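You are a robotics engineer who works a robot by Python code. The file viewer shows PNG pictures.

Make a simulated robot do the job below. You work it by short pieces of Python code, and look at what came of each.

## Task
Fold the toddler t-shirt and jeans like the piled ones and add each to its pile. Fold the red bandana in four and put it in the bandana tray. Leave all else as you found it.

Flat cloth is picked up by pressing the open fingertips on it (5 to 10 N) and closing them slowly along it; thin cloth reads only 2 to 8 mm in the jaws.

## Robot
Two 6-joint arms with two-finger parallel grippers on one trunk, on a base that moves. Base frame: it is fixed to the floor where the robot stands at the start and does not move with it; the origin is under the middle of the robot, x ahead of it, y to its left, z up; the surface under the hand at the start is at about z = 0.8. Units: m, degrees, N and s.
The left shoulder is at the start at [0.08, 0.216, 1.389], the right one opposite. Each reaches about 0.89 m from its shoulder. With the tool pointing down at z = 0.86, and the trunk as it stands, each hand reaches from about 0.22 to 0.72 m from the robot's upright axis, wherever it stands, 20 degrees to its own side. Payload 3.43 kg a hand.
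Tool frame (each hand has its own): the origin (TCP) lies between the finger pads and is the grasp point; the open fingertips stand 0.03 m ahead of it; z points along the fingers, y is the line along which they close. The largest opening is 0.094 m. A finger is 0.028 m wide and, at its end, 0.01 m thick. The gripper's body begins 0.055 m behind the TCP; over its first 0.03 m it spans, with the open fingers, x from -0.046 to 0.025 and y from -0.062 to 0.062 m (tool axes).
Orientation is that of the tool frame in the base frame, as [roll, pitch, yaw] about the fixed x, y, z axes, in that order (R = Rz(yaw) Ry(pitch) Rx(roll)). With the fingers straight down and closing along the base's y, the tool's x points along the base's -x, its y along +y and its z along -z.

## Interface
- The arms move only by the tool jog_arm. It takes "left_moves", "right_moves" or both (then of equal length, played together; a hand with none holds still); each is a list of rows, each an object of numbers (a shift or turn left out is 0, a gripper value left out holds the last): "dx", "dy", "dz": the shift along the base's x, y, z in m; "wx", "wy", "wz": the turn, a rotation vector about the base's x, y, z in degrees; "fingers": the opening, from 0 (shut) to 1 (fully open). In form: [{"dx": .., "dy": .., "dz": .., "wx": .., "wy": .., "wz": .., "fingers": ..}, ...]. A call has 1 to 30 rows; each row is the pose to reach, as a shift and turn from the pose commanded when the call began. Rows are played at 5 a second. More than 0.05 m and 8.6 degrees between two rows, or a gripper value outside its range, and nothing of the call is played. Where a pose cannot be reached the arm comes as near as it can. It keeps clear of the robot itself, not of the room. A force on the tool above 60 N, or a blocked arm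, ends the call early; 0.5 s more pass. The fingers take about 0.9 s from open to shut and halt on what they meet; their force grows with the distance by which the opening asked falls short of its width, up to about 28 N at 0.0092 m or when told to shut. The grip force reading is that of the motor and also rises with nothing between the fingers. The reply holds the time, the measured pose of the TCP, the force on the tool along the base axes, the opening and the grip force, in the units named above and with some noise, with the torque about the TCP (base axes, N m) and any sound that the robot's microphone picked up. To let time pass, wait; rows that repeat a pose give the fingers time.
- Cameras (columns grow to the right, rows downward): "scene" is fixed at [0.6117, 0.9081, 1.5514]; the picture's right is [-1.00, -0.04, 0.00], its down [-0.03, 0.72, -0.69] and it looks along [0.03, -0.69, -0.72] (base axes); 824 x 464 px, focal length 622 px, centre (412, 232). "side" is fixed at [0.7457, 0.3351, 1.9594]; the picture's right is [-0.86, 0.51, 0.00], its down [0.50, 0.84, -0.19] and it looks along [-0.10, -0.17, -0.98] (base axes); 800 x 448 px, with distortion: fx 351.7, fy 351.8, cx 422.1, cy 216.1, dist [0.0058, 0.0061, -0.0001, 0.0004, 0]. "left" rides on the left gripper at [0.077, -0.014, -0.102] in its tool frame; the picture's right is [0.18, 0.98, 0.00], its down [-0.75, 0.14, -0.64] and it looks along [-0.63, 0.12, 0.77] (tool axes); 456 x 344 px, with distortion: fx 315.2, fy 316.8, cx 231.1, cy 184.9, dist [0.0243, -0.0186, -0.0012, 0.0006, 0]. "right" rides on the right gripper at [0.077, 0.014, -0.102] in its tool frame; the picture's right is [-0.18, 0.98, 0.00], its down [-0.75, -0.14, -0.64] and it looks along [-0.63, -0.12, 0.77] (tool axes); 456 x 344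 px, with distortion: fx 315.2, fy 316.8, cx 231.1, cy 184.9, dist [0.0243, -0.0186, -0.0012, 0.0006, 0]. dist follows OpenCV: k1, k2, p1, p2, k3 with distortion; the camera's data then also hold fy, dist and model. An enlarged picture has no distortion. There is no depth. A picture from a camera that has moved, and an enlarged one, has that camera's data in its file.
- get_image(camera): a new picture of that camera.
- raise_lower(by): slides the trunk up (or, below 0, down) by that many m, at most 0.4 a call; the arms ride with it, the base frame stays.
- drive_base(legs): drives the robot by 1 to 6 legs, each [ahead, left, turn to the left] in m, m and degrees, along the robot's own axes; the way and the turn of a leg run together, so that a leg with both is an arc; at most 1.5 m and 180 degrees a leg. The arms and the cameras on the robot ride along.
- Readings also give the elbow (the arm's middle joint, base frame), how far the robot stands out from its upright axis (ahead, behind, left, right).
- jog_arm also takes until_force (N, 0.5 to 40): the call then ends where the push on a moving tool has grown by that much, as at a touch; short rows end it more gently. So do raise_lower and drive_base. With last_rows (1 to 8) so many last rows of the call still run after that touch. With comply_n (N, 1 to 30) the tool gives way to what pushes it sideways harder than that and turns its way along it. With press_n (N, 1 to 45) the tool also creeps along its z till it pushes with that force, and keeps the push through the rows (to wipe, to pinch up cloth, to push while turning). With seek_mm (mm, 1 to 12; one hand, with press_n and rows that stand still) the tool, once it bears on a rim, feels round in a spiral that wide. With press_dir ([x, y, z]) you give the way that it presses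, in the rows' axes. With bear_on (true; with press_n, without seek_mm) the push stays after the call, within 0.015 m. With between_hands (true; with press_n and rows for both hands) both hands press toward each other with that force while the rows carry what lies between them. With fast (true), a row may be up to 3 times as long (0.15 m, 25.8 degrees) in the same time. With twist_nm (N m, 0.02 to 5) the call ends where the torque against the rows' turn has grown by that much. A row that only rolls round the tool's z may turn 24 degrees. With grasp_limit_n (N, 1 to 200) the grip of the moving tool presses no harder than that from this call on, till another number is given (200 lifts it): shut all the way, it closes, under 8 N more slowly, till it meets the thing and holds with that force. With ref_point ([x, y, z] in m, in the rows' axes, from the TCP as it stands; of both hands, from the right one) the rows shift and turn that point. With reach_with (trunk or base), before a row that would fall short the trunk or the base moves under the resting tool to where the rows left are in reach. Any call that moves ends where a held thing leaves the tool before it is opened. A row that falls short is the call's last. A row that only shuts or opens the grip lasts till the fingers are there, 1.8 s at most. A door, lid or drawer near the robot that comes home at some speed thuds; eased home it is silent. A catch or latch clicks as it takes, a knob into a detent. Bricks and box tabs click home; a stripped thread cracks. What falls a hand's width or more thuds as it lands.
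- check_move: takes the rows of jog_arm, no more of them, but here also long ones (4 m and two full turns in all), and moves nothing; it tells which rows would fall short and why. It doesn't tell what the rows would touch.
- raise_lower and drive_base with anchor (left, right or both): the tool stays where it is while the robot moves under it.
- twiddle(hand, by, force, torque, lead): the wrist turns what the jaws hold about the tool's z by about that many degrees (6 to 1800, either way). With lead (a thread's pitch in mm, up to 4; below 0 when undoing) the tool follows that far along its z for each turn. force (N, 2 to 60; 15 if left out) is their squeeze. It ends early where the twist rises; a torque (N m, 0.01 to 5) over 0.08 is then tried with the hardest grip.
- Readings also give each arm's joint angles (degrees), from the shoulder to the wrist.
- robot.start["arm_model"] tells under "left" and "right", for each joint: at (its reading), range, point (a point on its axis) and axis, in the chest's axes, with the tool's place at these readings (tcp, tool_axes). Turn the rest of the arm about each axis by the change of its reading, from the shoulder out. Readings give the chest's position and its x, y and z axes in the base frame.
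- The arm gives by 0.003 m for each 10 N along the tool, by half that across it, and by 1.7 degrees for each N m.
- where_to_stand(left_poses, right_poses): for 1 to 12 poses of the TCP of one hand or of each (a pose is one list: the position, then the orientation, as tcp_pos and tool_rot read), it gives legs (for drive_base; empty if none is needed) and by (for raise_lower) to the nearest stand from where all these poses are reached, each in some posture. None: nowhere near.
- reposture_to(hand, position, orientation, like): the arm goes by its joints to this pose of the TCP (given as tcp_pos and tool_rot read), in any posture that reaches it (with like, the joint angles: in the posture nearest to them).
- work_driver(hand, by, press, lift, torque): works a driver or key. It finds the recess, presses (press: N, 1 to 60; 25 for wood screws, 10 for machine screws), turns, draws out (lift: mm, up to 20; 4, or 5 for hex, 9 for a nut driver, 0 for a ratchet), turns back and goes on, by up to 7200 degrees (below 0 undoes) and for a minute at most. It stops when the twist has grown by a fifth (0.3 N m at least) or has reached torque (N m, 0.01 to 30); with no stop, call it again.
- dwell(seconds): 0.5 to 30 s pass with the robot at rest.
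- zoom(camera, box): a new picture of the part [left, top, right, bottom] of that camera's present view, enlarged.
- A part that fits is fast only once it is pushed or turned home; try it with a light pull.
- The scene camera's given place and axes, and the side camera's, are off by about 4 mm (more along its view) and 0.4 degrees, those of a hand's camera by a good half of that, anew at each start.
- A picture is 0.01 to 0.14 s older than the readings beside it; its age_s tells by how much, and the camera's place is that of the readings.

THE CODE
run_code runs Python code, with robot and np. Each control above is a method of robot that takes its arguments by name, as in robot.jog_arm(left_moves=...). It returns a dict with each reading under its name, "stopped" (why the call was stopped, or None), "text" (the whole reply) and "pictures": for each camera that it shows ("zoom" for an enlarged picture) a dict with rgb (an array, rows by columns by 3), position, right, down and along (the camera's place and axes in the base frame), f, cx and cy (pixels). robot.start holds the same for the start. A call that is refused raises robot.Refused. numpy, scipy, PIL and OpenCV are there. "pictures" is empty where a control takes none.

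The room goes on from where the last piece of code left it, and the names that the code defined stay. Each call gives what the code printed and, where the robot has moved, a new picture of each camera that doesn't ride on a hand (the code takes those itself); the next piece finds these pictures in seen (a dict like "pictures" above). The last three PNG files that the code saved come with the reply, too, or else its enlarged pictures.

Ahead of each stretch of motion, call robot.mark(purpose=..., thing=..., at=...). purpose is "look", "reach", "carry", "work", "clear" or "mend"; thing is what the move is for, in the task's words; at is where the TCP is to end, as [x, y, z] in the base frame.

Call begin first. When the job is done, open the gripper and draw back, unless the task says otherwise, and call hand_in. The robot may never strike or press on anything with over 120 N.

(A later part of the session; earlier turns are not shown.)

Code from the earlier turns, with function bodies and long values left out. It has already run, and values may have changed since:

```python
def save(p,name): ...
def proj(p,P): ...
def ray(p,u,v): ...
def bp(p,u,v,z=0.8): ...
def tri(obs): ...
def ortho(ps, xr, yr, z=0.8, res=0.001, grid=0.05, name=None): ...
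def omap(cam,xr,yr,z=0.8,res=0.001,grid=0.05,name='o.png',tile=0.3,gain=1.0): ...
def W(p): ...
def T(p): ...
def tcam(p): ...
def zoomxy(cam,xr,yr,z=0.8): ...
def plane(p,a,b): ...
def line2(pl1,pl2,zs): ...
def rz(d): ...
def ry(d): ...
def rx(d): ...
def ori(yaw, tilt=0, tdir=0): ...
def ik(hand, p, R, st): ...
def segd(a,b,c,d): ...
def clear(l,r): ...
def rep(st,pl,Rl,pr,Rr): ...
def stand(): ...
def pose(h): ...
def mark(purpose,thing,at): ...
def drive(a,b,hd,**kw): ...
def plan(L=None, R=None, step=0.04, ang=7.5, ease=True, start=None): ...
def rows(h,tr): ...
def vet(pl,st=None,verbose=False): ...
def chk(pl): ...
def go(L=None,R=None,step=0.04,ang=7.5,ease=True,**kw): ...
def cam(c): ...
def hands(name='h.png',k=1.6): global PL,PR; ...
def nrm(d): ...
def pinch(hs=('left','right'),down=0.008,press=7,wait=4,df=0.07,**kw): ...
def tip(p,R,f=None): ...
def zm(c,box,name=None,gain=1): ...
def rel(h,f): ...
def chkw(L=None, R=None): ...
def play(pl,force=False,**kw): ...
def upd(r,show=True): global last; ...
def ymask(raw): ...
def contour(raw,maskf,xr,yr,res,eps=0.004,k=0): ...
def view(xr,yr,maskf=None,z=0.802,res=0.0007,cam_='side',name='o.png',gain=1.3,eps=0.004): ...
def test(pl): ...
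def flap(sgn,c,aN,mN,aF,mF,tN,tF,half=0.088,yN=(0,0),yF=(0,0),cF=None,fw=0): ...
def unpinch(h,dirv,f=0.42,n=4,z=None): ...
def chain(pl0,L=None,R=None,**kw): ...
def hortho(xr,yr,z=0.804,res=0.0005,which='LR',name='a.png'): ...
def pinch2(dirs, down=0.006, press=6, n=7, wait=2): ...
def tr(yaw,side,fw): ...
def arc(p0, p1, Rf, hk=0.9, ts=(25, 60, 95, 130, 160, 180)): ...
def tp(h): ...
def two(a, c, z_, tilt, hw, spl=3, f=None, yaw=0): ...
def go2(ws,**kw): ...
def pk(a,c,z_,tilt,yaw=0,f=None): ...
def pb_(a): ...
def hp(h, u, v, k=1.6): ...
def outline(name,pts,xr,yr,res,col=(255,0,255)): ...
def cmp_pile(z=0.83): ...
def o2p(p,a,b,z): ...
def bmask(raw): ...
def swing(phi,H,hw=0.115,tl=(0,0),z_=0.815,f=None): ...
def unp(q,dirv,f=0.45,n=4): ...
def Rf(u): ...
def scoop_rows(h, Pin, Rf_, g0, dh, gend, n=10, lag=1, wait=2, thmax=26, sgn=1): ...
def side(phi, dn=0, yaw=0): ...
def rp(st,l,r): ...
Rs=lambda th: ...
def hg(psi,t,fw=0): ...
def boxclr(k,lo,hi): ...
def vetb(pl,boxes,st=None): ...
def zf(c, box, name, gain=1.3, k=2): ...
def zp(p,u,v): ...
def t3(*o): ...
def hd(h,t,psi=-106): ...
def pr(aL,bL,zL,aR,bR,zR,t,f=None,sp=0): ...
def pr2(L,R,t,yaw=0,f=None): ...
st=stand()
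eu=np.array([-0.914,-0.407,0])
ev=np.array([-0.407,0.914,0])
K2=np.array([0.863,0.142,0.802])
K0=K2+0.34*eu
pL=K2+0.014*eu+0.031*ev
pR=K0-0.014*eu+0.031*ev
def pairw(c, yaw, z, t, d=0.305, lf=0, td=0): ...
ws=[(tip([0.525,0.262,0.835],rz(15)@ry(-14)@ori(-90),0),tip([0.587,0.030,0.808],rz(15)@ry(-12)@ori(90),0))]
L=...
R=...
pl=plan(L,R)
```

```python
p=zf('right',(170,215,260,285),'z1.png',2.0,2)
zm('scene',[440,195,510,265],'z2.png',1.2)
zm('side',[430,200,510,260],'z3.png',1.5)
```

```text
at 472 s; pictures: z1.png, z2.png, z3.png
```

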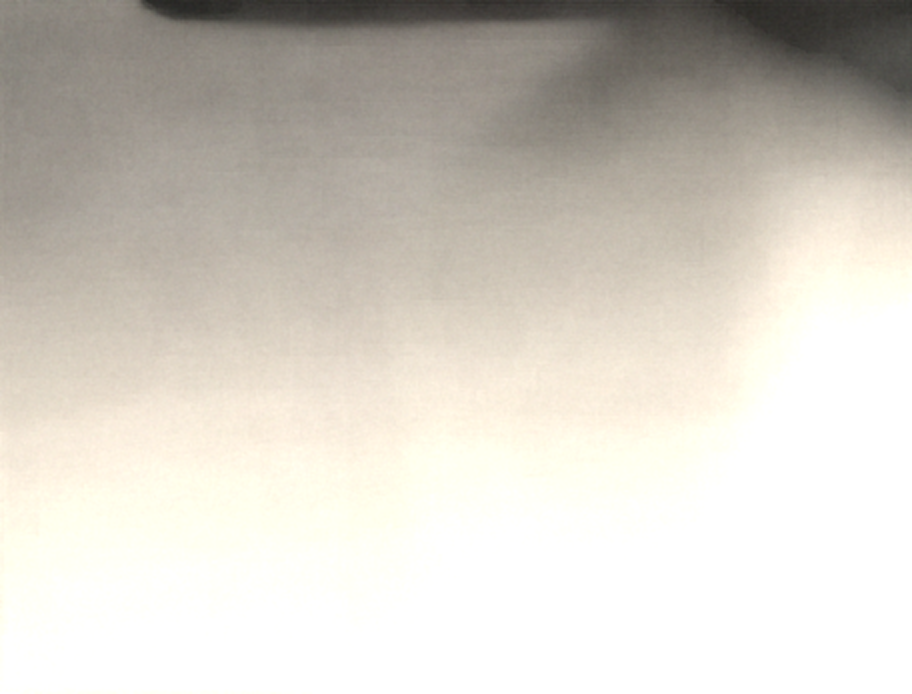

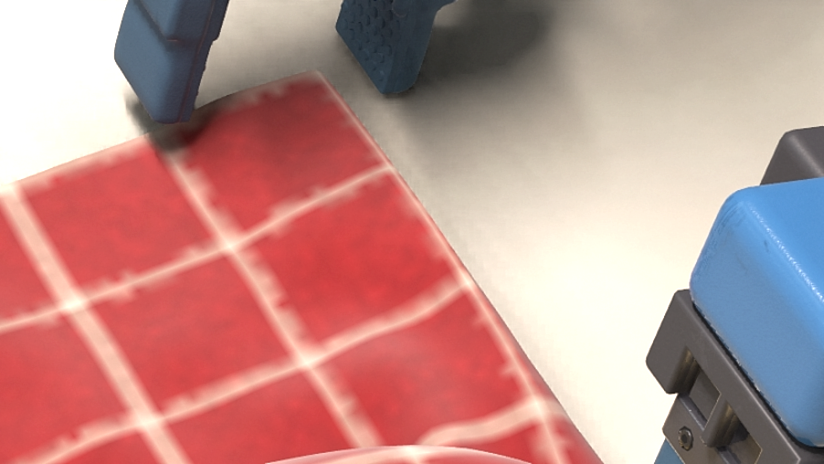

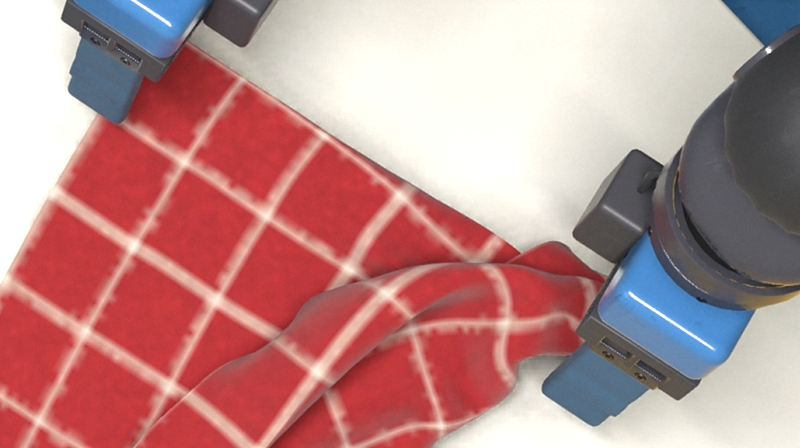

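```python
p=zf('right',(170,175,250,235),'z1.png',2.5,2)
p2=zf('left',(0,60,300,286),'z2.png',1.4,2)
```

```text
at 472 s; pictures: z1.png, z2.png
```

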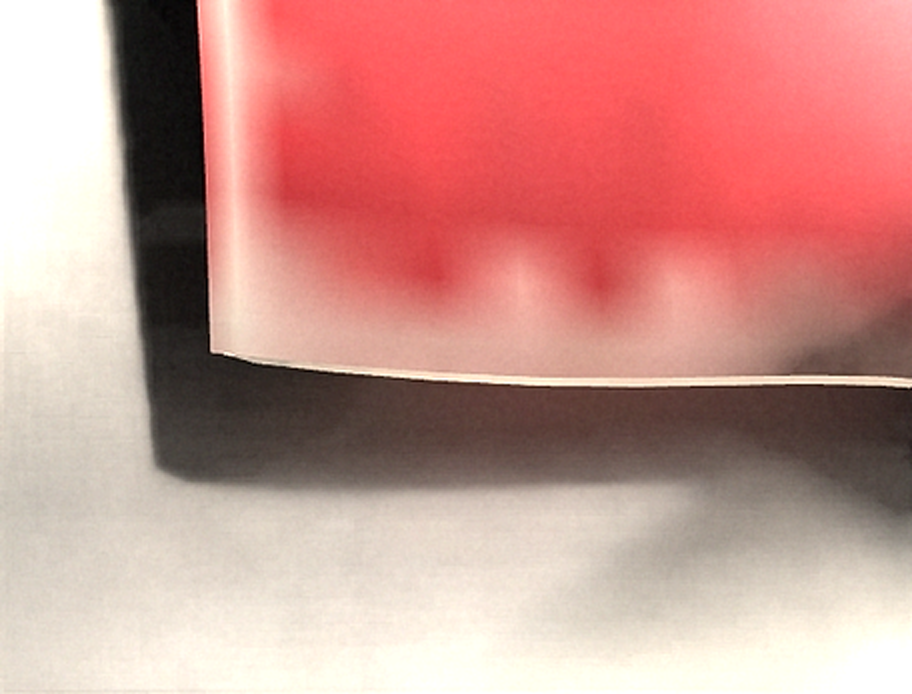

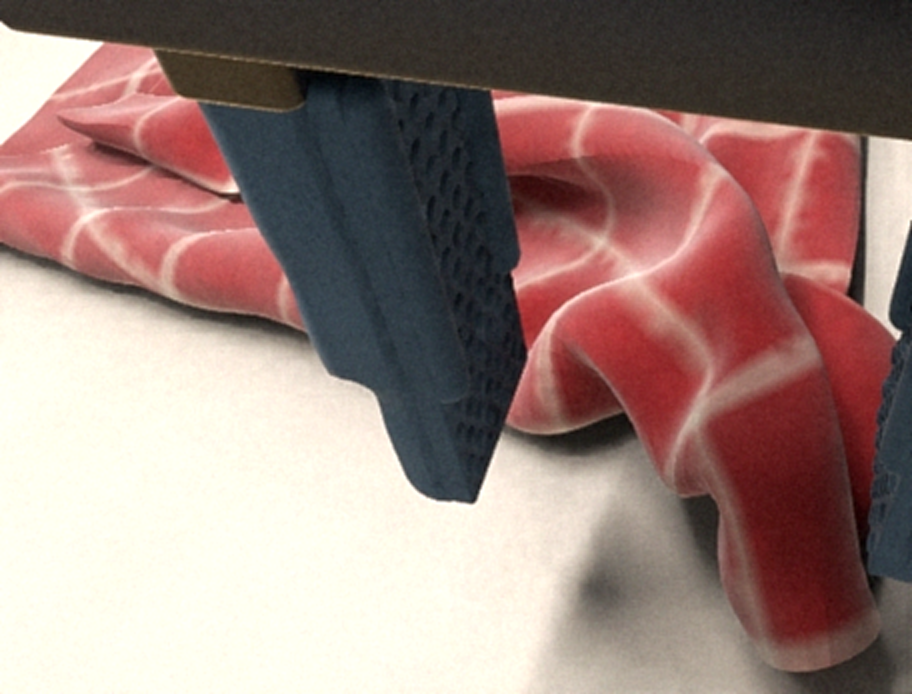

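```python
PR=cam('right')
K2=np.array([0.861,0.129,0.802]);Kf=np.array([0.574,0.024,0.802])
eu=(Kf-K2)/np.linalg.norm(Kf-K2);ev=np.array([eu[1],-eu[0],0]);yw=np.degrees(np.arctan2(-eu[1],-eu[0]));print(eu,ev,yw)
pL=K2+0.016*eu+0.031*ev;pR=Kf-0.02*eu+0.031*ev
L=[tip([0.54,0.272,0.885],ori(-82,20,0),0.59),tip([0.68,0.23,0.90],ori(-120,14,0),0.58),tip([pL[0],pL[1],0.85],ori(yw-180,0,0),0.57)]
R=[tip([0.587,0.031,0.842],ori(97,12,0),0.59),tip([0.583,0.045,0.85],ori(60,9,0),0.58),tip([pR[0],pR[1],0.84],ori(yw,0,0),0.57)]
pl=plan(L,R);ok=vet(pl) and test(pl)[0];print(ok)
if ok:
    mark('reach','red bandana',[pR[0],pR[1],0.87])
    r=play(pl)
    hands('h.png')
    hortho([(0.76,0.92),(0.52,0.68)],[(0.07,0.25),(-0.03,0.15)],0.804,0.0003)
```

```text
[-0.93912285 -0.34358153  0.        ] [-0.34358153  0.93912285  0.        ] 20.095231191904812
rows 14 Dmax [0.634 0.463] margin [5. 2.] at [ 8 13] clr 0.050 at 13 elbow z 0.98
True
rows 14 Dmax [0.634 0.463] margin [5. 2.] at [ 8 13] clr 0.050 at 13 elbow z 0.98
t 475.6 stop: None | stand [ 0.189  0.064 -0.2    1.34 ]
   l [0.8355 0.152  0.8795] F [-1.4  1.1  0.3] gap 0.0556 gf 0.1
   r [0.5827 0.0605 0.8702] F [1.3 0.2 1. ] gap 0.0552 gf 0.1
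   ['stops so far: 1']
at 476 s; pictures: scene, side, h.png, a.png
```

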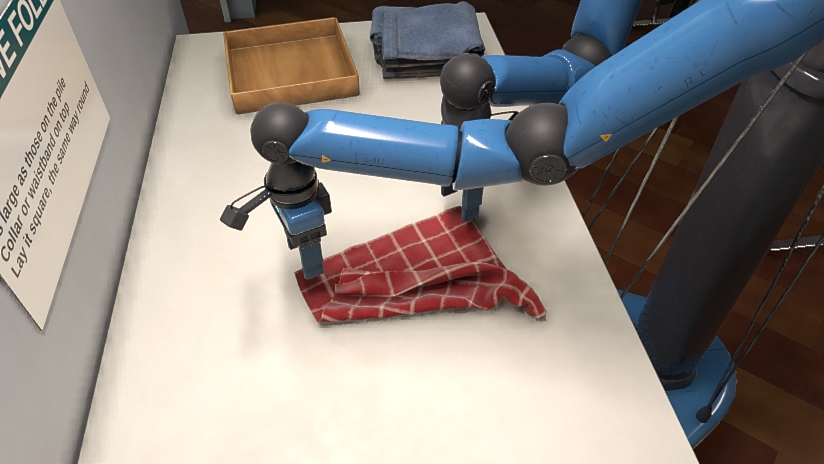

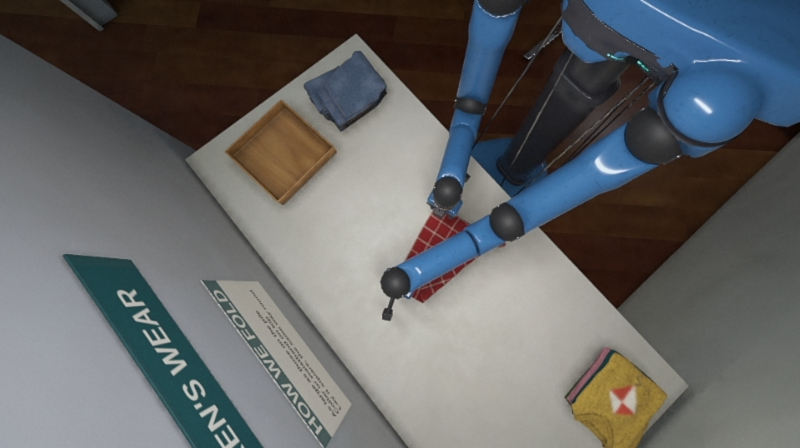

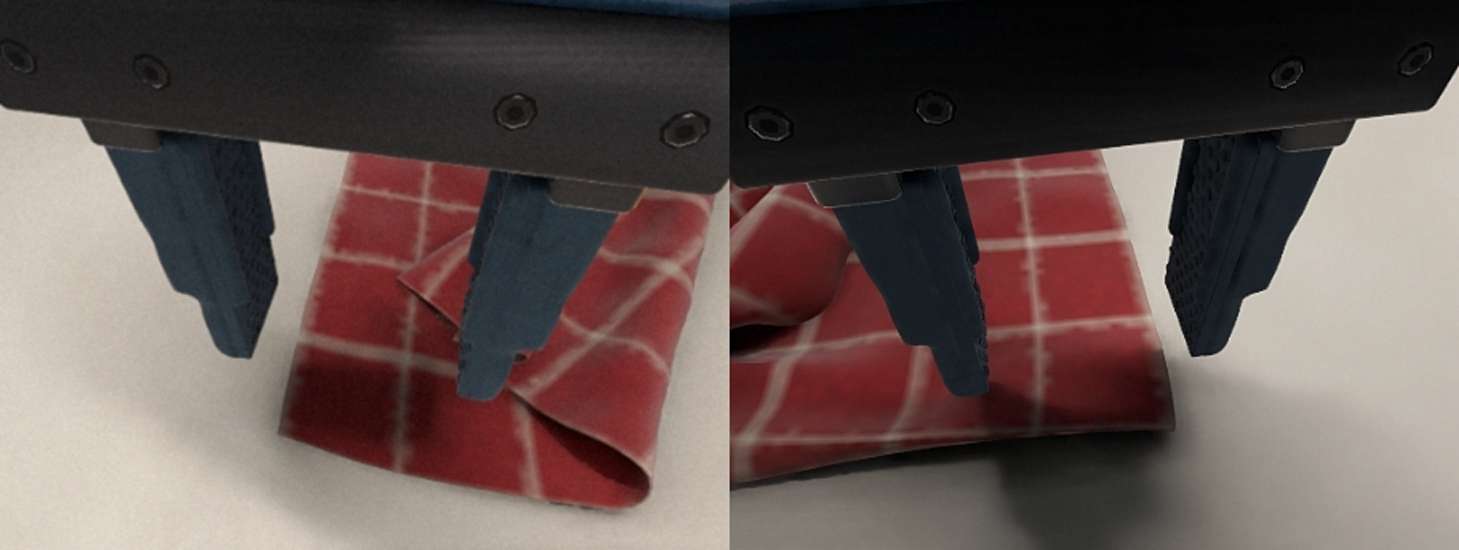

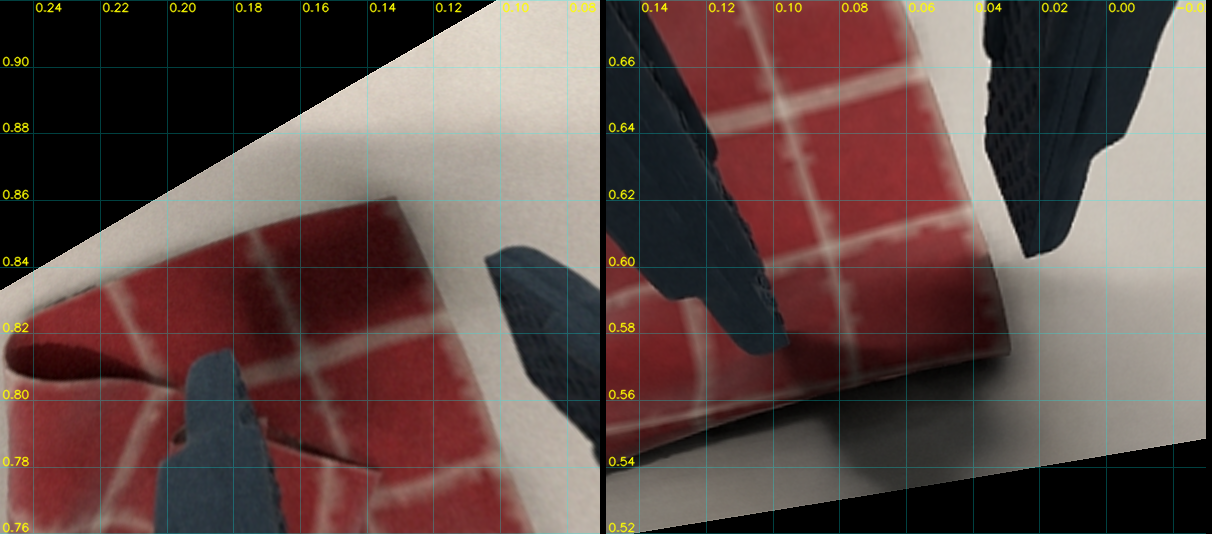

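```python
p=zf('right',(150,215,300,328),'z1.png',2.4,2)
p=zf('right',(0,210,170,338),'z2.png',2.4,2)
```

```text
at 476 s; pictures: z1.png, z2.png
```

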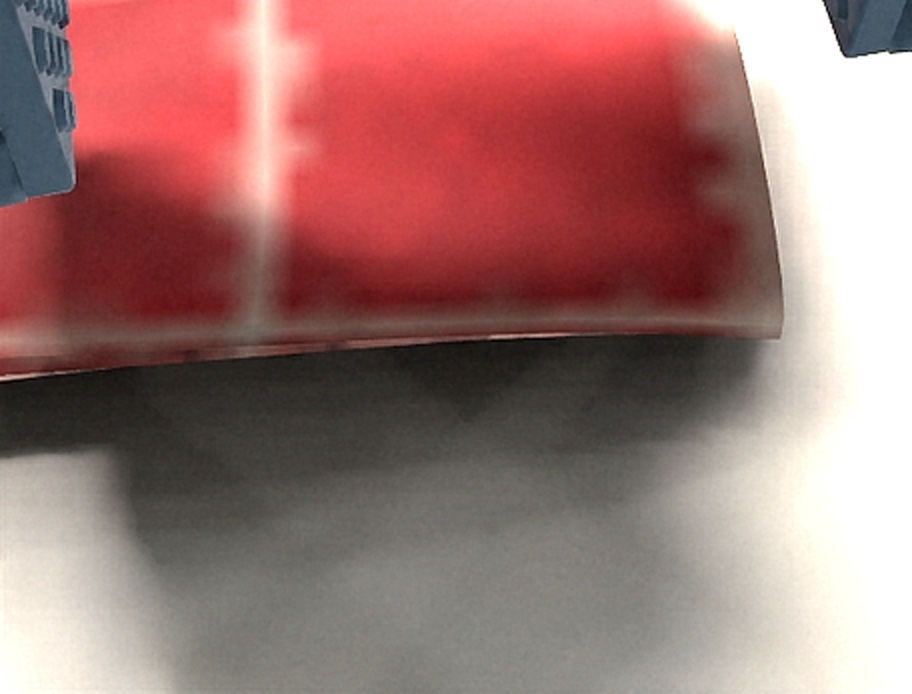

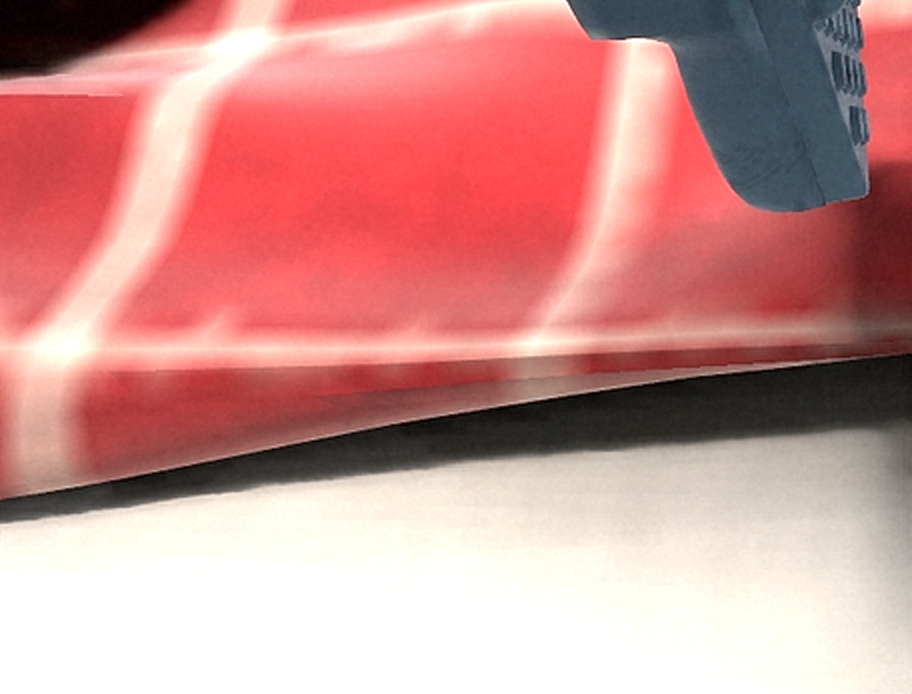

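```python
K2=np.array([0.861,0.131,0.802])
pL=K2+0.016*eu+0.0345*ev;pR=np.array([0.584,0.069,0.802]);print(pL)
mark('reach','red bandana',[pR[0],pR[1],0.832])
r=go([tip([pL[0],pL[1],0.807],ori(yw-180),0.57)],[tip([pR[0],pR[1],0.807],ori(yw),0.57)],step=0.02)
r=pinch2({'left':ev,'right':ev},down=0.006,press=9,n=10)
for h in ('left','right'): print(h,tp(h))
PL=cam('left');PR=cam('right')
a_=zf('left',(110,130,380,334),'z1.png',1.6,2)
b_=zf('right',(80,130,350,334),'z2.png',2.0,2)
```

```text
[0.83412047 0.15790243 0.802     ]
rows 4 Dmax [0.65  0.488] margin [20.  3.] at [0 0] clr 0.047 at 3 elbow z 0.98
t 477.1 stop: None | stand [ 0.189  0.064 -0.2    1.34 ]
   l [0.8345 0.1588 0.8372] F [-1.1  0.8  0.7] gap 0.0556 gf 0.1
   r [0.584  0.0686 0.837 ] F [ 2.4 -0.1  0.4] gap 0.0552 gf 0.0
   ['stops so far: 1']
t 480.7 stop: None | stand [ 0.187  0.063 -0.2    1.34 ]
   l [0.826  0.1805 0.832 ] F [ 0.2 -0.8 10.3] gap 0.0108 gf 25.9
   r [0.575  0.0918 0.8316] F [ 2.8 -1.5  9.7] gap 0.0106 gf 26.2
   ['stops so far: 1']
left [0.82614095 0.18040956 0.80200059]
right [0.57507291 0.09180865 0.80160018]
at 481 s; pictures: scene, side, z1.png, z2.png
```

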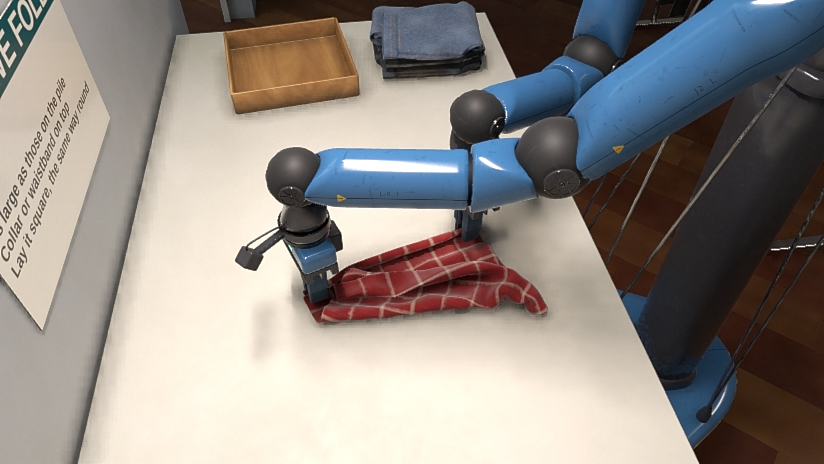

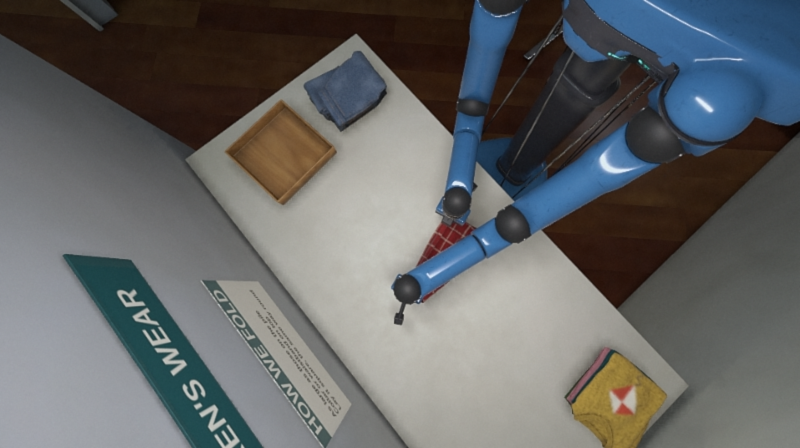

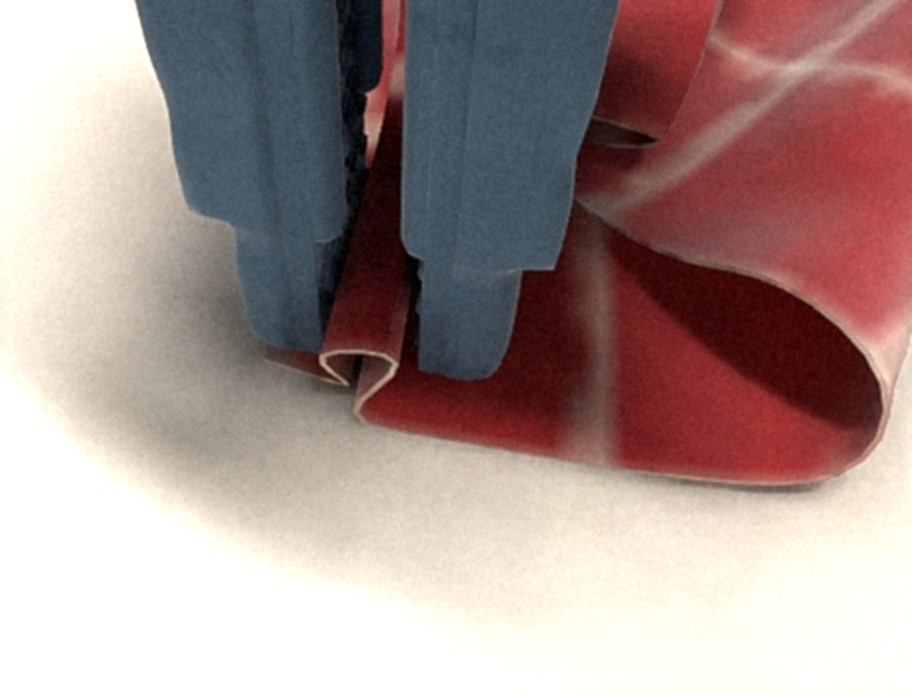

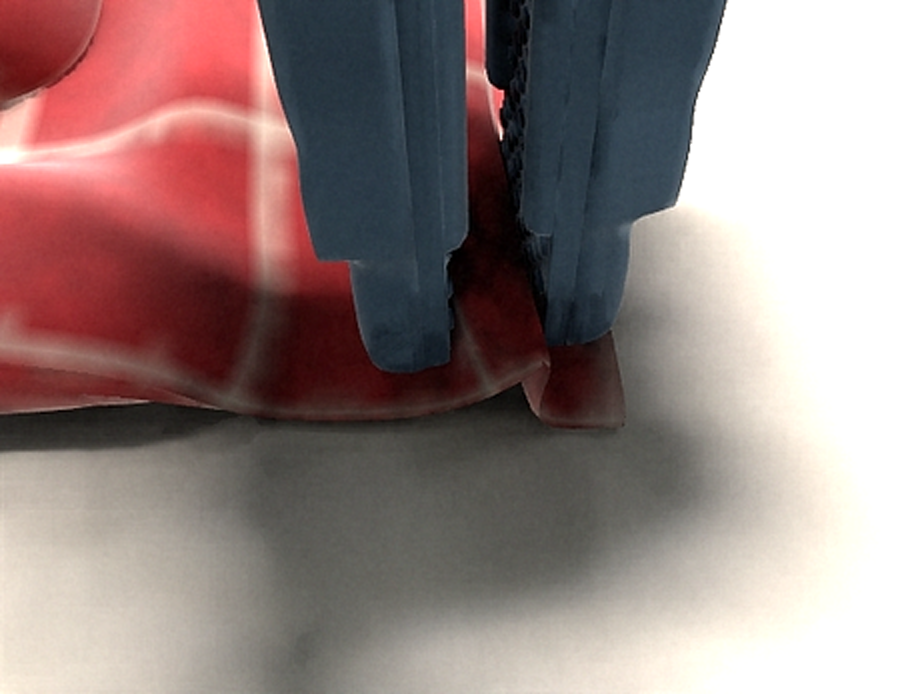

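```python
mark('work','red bandana',[0.575,0.092,0.86])
pl={}
for h in ('left','right'):
    p,Rm=pose(h);pl[h]=[(p+np.array([0,0,d]),Rm,0.0) for d in (0.0015,0.0025,0.003,0.003,0.006,0.015,0.03)]
r=play(pl)
for h in ('left','right'): print(h,tp(h))
PL=cam('left');PR=cam('right')
a_=zf('left',(110,130,380,334),'z1.png',1.6,2)
b_=zf('right',(80,130,350,334),'z2.png',2.0,2)
```

```text
rows 7 Dmax [0.642 0.496] margin [20.  4.] at [6 6] clr 0.036 at 6 elbow z 0.98
t 482.6 stop: None | stand [ 0.188  0.064 -0.2    1.34 ]
   l [0.8256 0.1818 0.8577] F [-0.1 -1.4  0.2] gap 0.0108 gf 26.1
   r [0.575  0.0918 0.8583] F [ 2.9  0.1 -1.2] gap 0.0104 gf 25.5
   ['stops so far: 1']
left [0.82553243 0.18172306 0.82770023]
right [0.57495651 0.09182122 0.82830005]
at 483 s; pictures: scene, side, z1.png, z2.png
```

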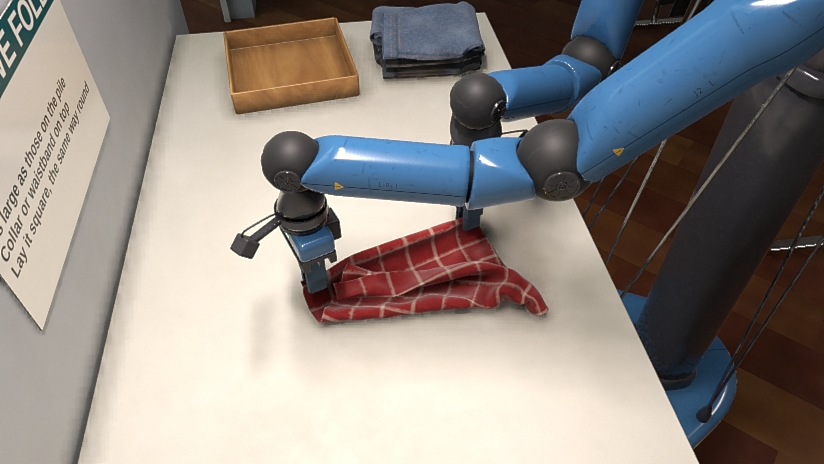

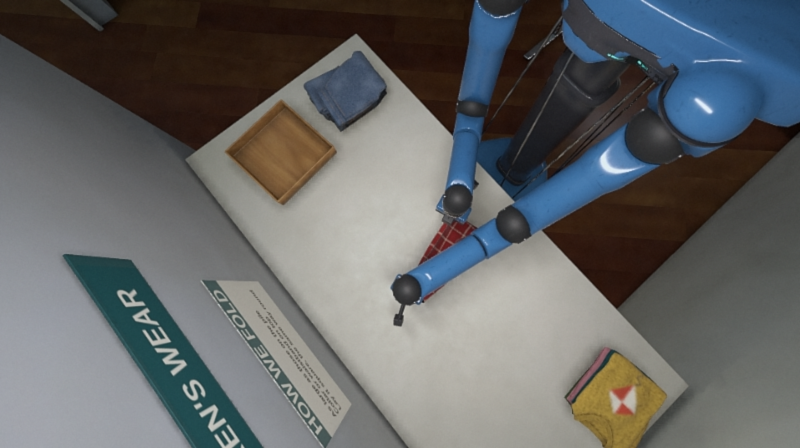

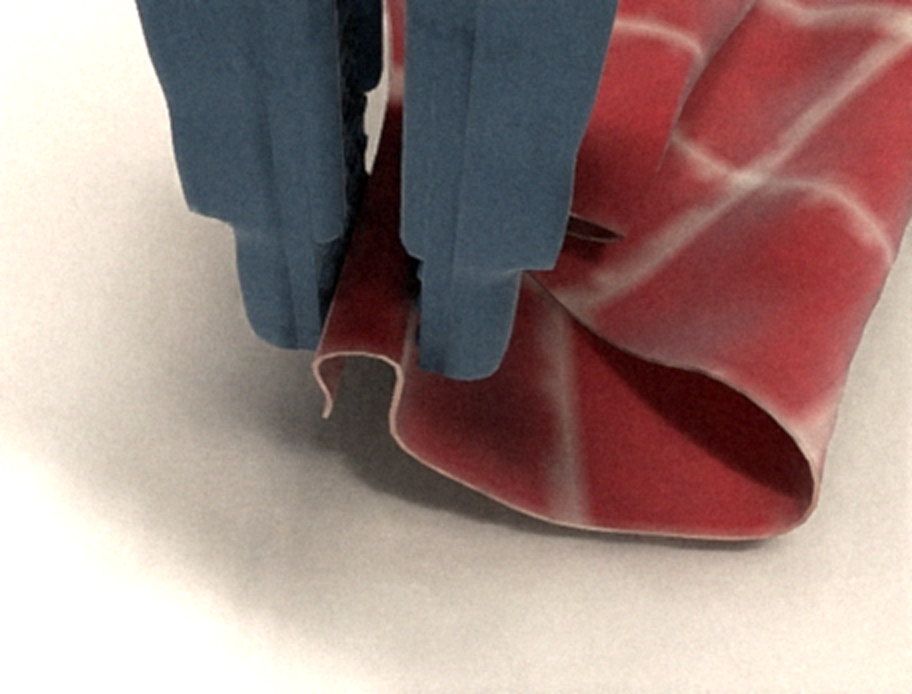

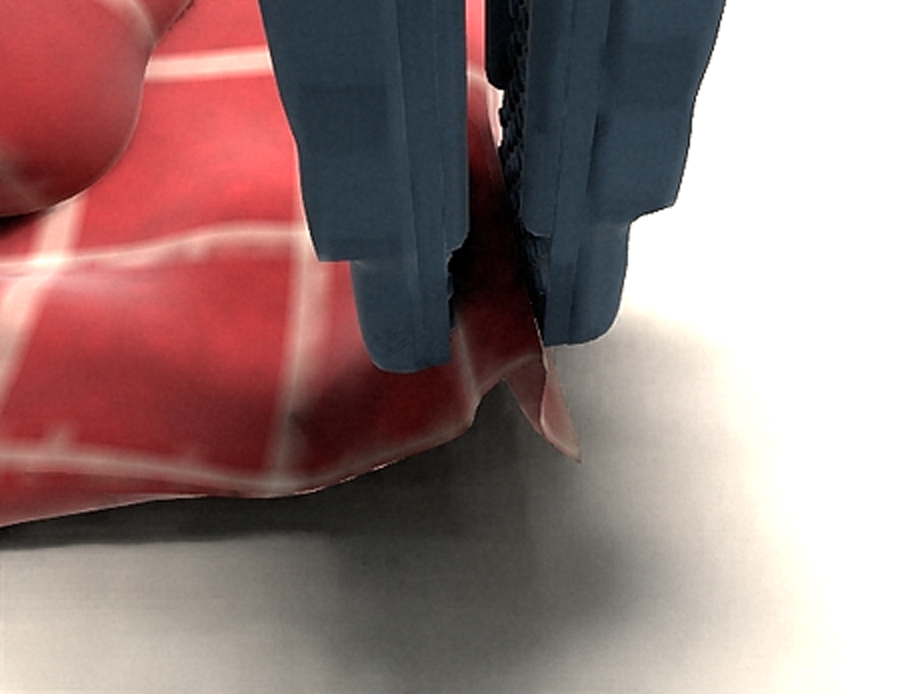

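```python
d0=np.linalg.norm(tp('left')-tp('right'));print(d0)
def pairw(c,yaw,z,t,d=d0,f=0.0):
    e=np.array([np.cos(np.radians(yaw)),np.sin(np.radians(yaw)),0]);c=np.array([c[0],c[1],z])
    return (tip(c+e*d/2,ori(yaw-180,t,0),f),tip(c-e*d/2,ori(yaw,t,0),f))
ws=[pairw((0.708,0.135),32,0.88,11),pairw((0.722,0.12),55,0.98,31),pairw((0.745,0.095),77,1.08,47),pairw((0.76,0.075),90,1.16,57)]
pl=plan([w[0] for w in ws],[w[1] for w in ws],step=0.03,ang=6);ok=vet(pl) and test(pl)[0];print(ok)
if ok:
    mark('work','red bandana',[0.735,-0.058,1.176])
    r=play(pl)
    hands('h.png')
    zm('scene',[230,30,530,330],'z1.png')
    zm('side',[330,180,510,330],'z2.png',1.4)
```

```text
0.2662160611947912
rows 17 Dmax [0.618 0.47 ] margin [7. 3.] at [16  3] clr 0.044 at 0 elbow z 0.98
True
rows 17 Dmax [0.618 0.47 ] margin [7. 3.] at [16  3] clr 0.044 at 0 elbow z 0.98
t 486.5 stop: None | stand [ 0.189  0.064 -0.2    1.34 ]
   l [0.7346 0.2076 1.1753] F [-0.9 -1.7  0.7] gap 0.0022 gf 27.5
   r [ 0.7354 -0.0583  1.1756] F [ 3.8 -0.5 -2.1] gap 0.0034 gf 5.8
   ['stops so far: 1']
at 488 s; pictures: scene, side, h.png, z1.png, z2.png
```

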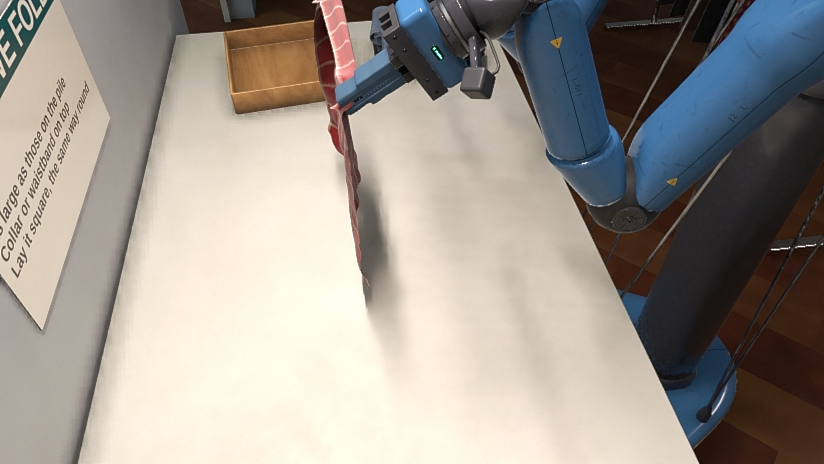

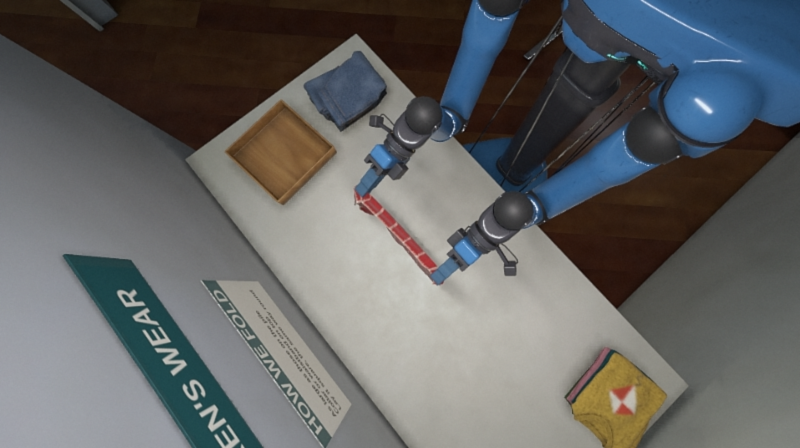

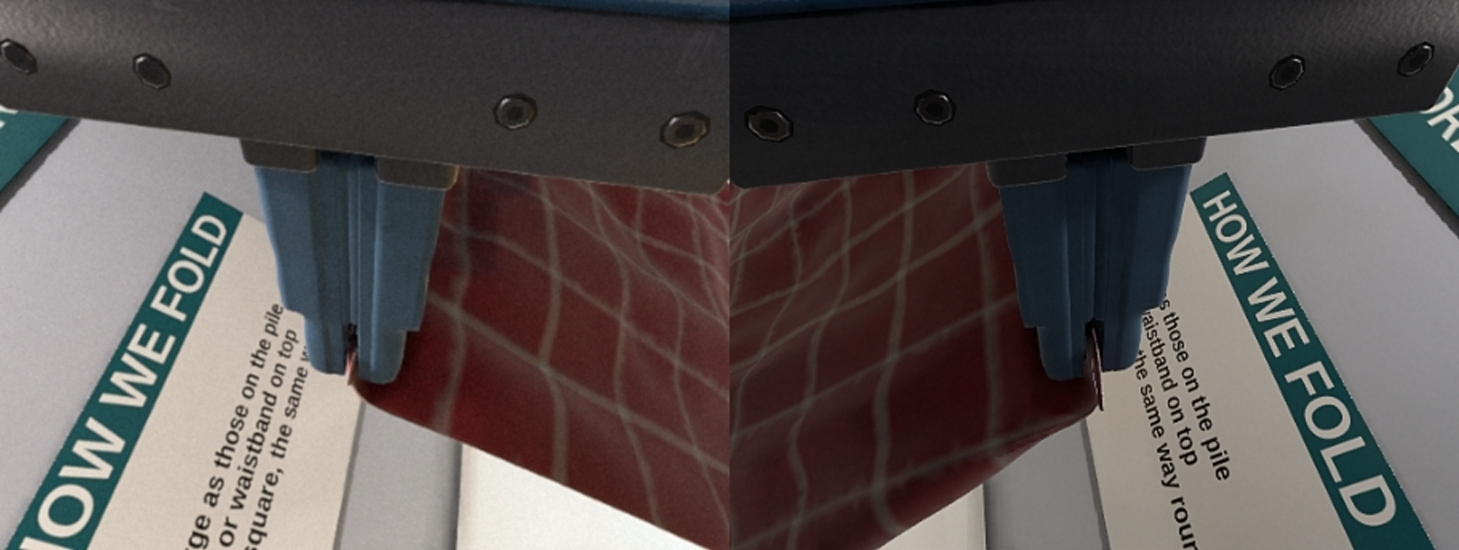

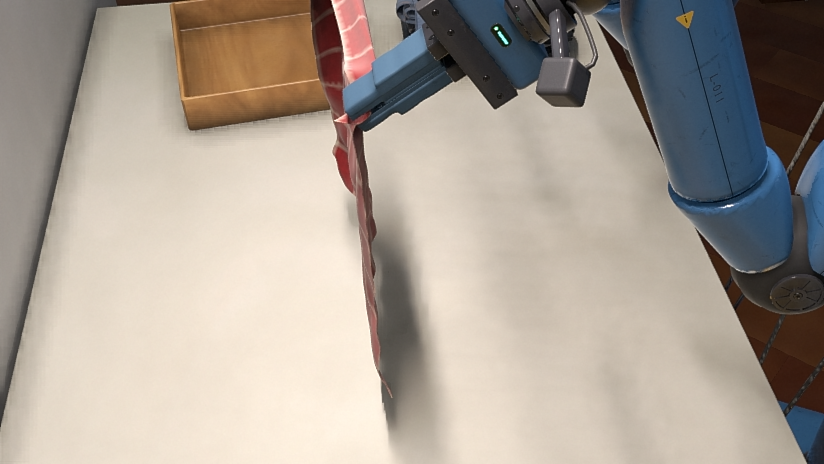

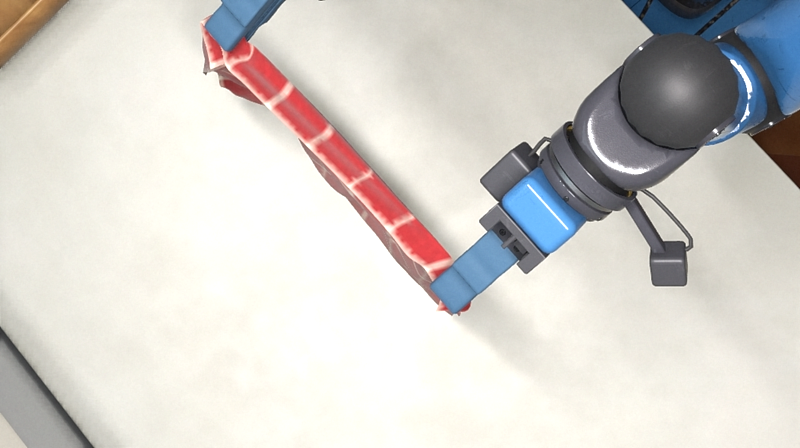

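```python
r=upd(robot.get_image(camera='side')) if False else None
g=robot.get_image(camera='side');print(g['text'][:900])
zs=zm('side',[340,180,400,230],'z1.png',1.5)
zc=zm('scene',[280,0,400,170],'z2.png',1.2)
zr=zf('right',(0,100,300,344),'z3.png',2.2,2)
```

```text
taken
at 488 s; pictures: z1.png, z2.png, z3.png
```

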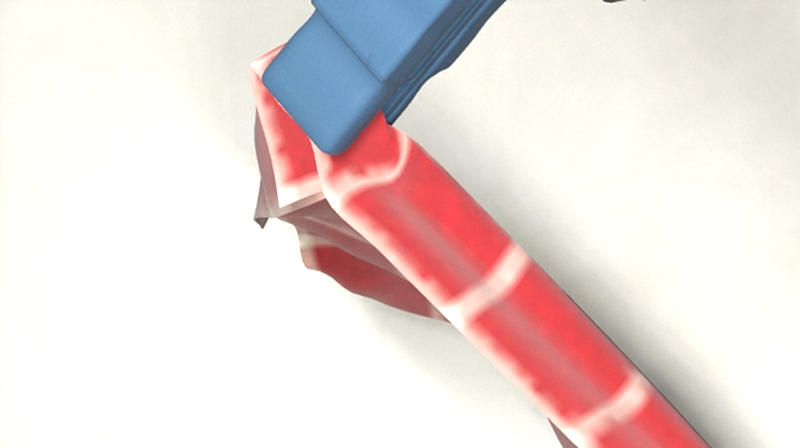

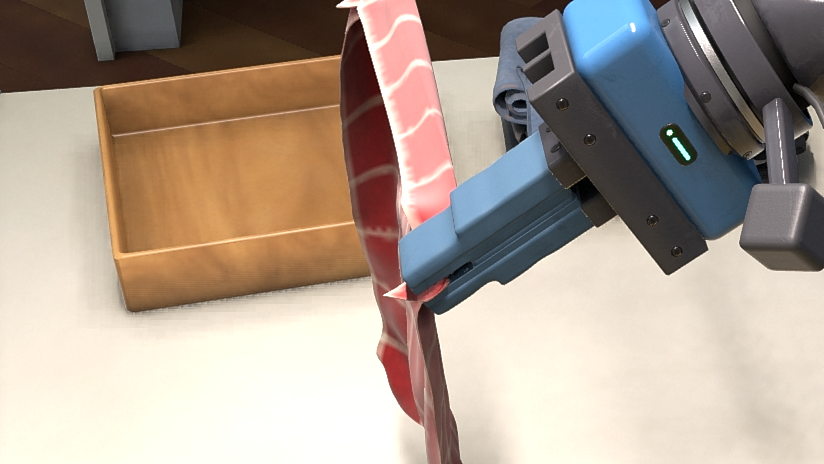

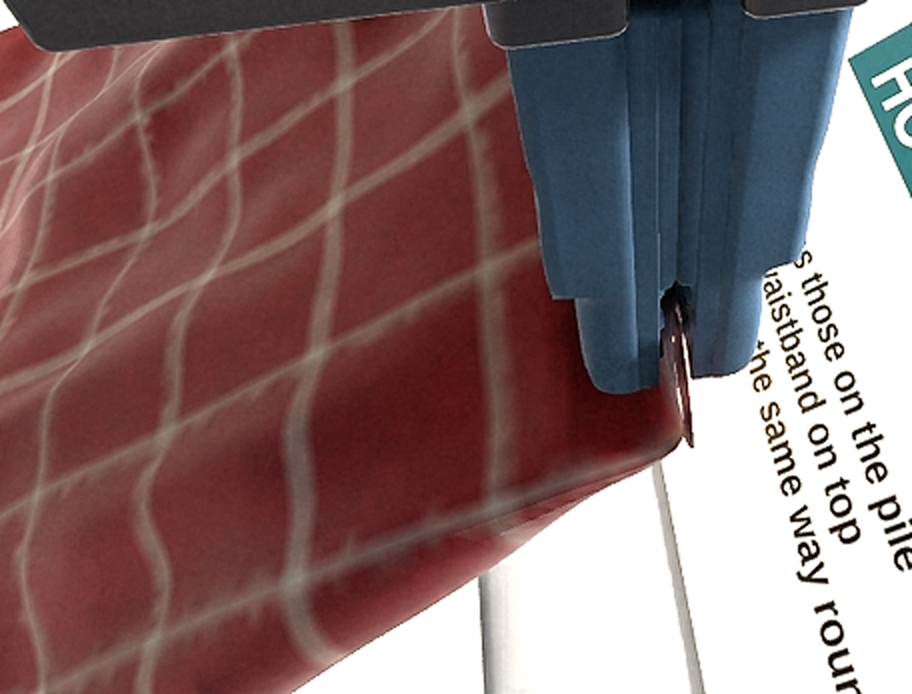

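```python
ws=[pairw((0.84,0.07),90,1.15,54),pairw((0.865,0.068),90,1.10,48),pairw((0.79,0.066),90,1.02,38),pairw((0.69,0.064),90,0.92,24),pairw((0.605,0.064),90,0.84,13),pairw((0.575,0.064),90,0.816,10)]
pl=plan([w[0] for w in ws],[w[1] for w in ws],step=[0.025,0.02,0.03,0.03,0.03,0.02],ang=6);ok=vet(pl) and test(pl)[0];print(ok)
if ok:
    mark('work','red bandana',[0.57,-0.069,0.845])
    r=play(pl)
    hands('h.png')
    raw=view((0.46,0.96),(-0.2,0.32),None,0.803,0.0006,'side','o.png',1.3)
    zm('scene',[250,110,540,310],'z1.png')
```

```text
rows 21 Dmax [0.438 0.441] margin [10. 12.] at [0 0] clr 0.169 at 0 elbow z 0.98
True
rows 21 Dmax [0.438 0.441] margin [10. 12.] at [0 0] clr 0.169 at 0 elbow z 0.98
t 492.5 stop: None | stand [ 0.188  0.064 -0.2    1.34 ]
   l [0.5691 0.1972 0.8464] F [-0.8 -2.3  1.8] gap 0.0022 gf 27.7
   r [ 0.5686 -0.0686  0.8463] F [3.5 1.7 1.1] gap 0.0034 gf 6.1
   ['stops so far: 1']
at 493 s; pictures: scene, side, h.png, o.png, z1.png
```

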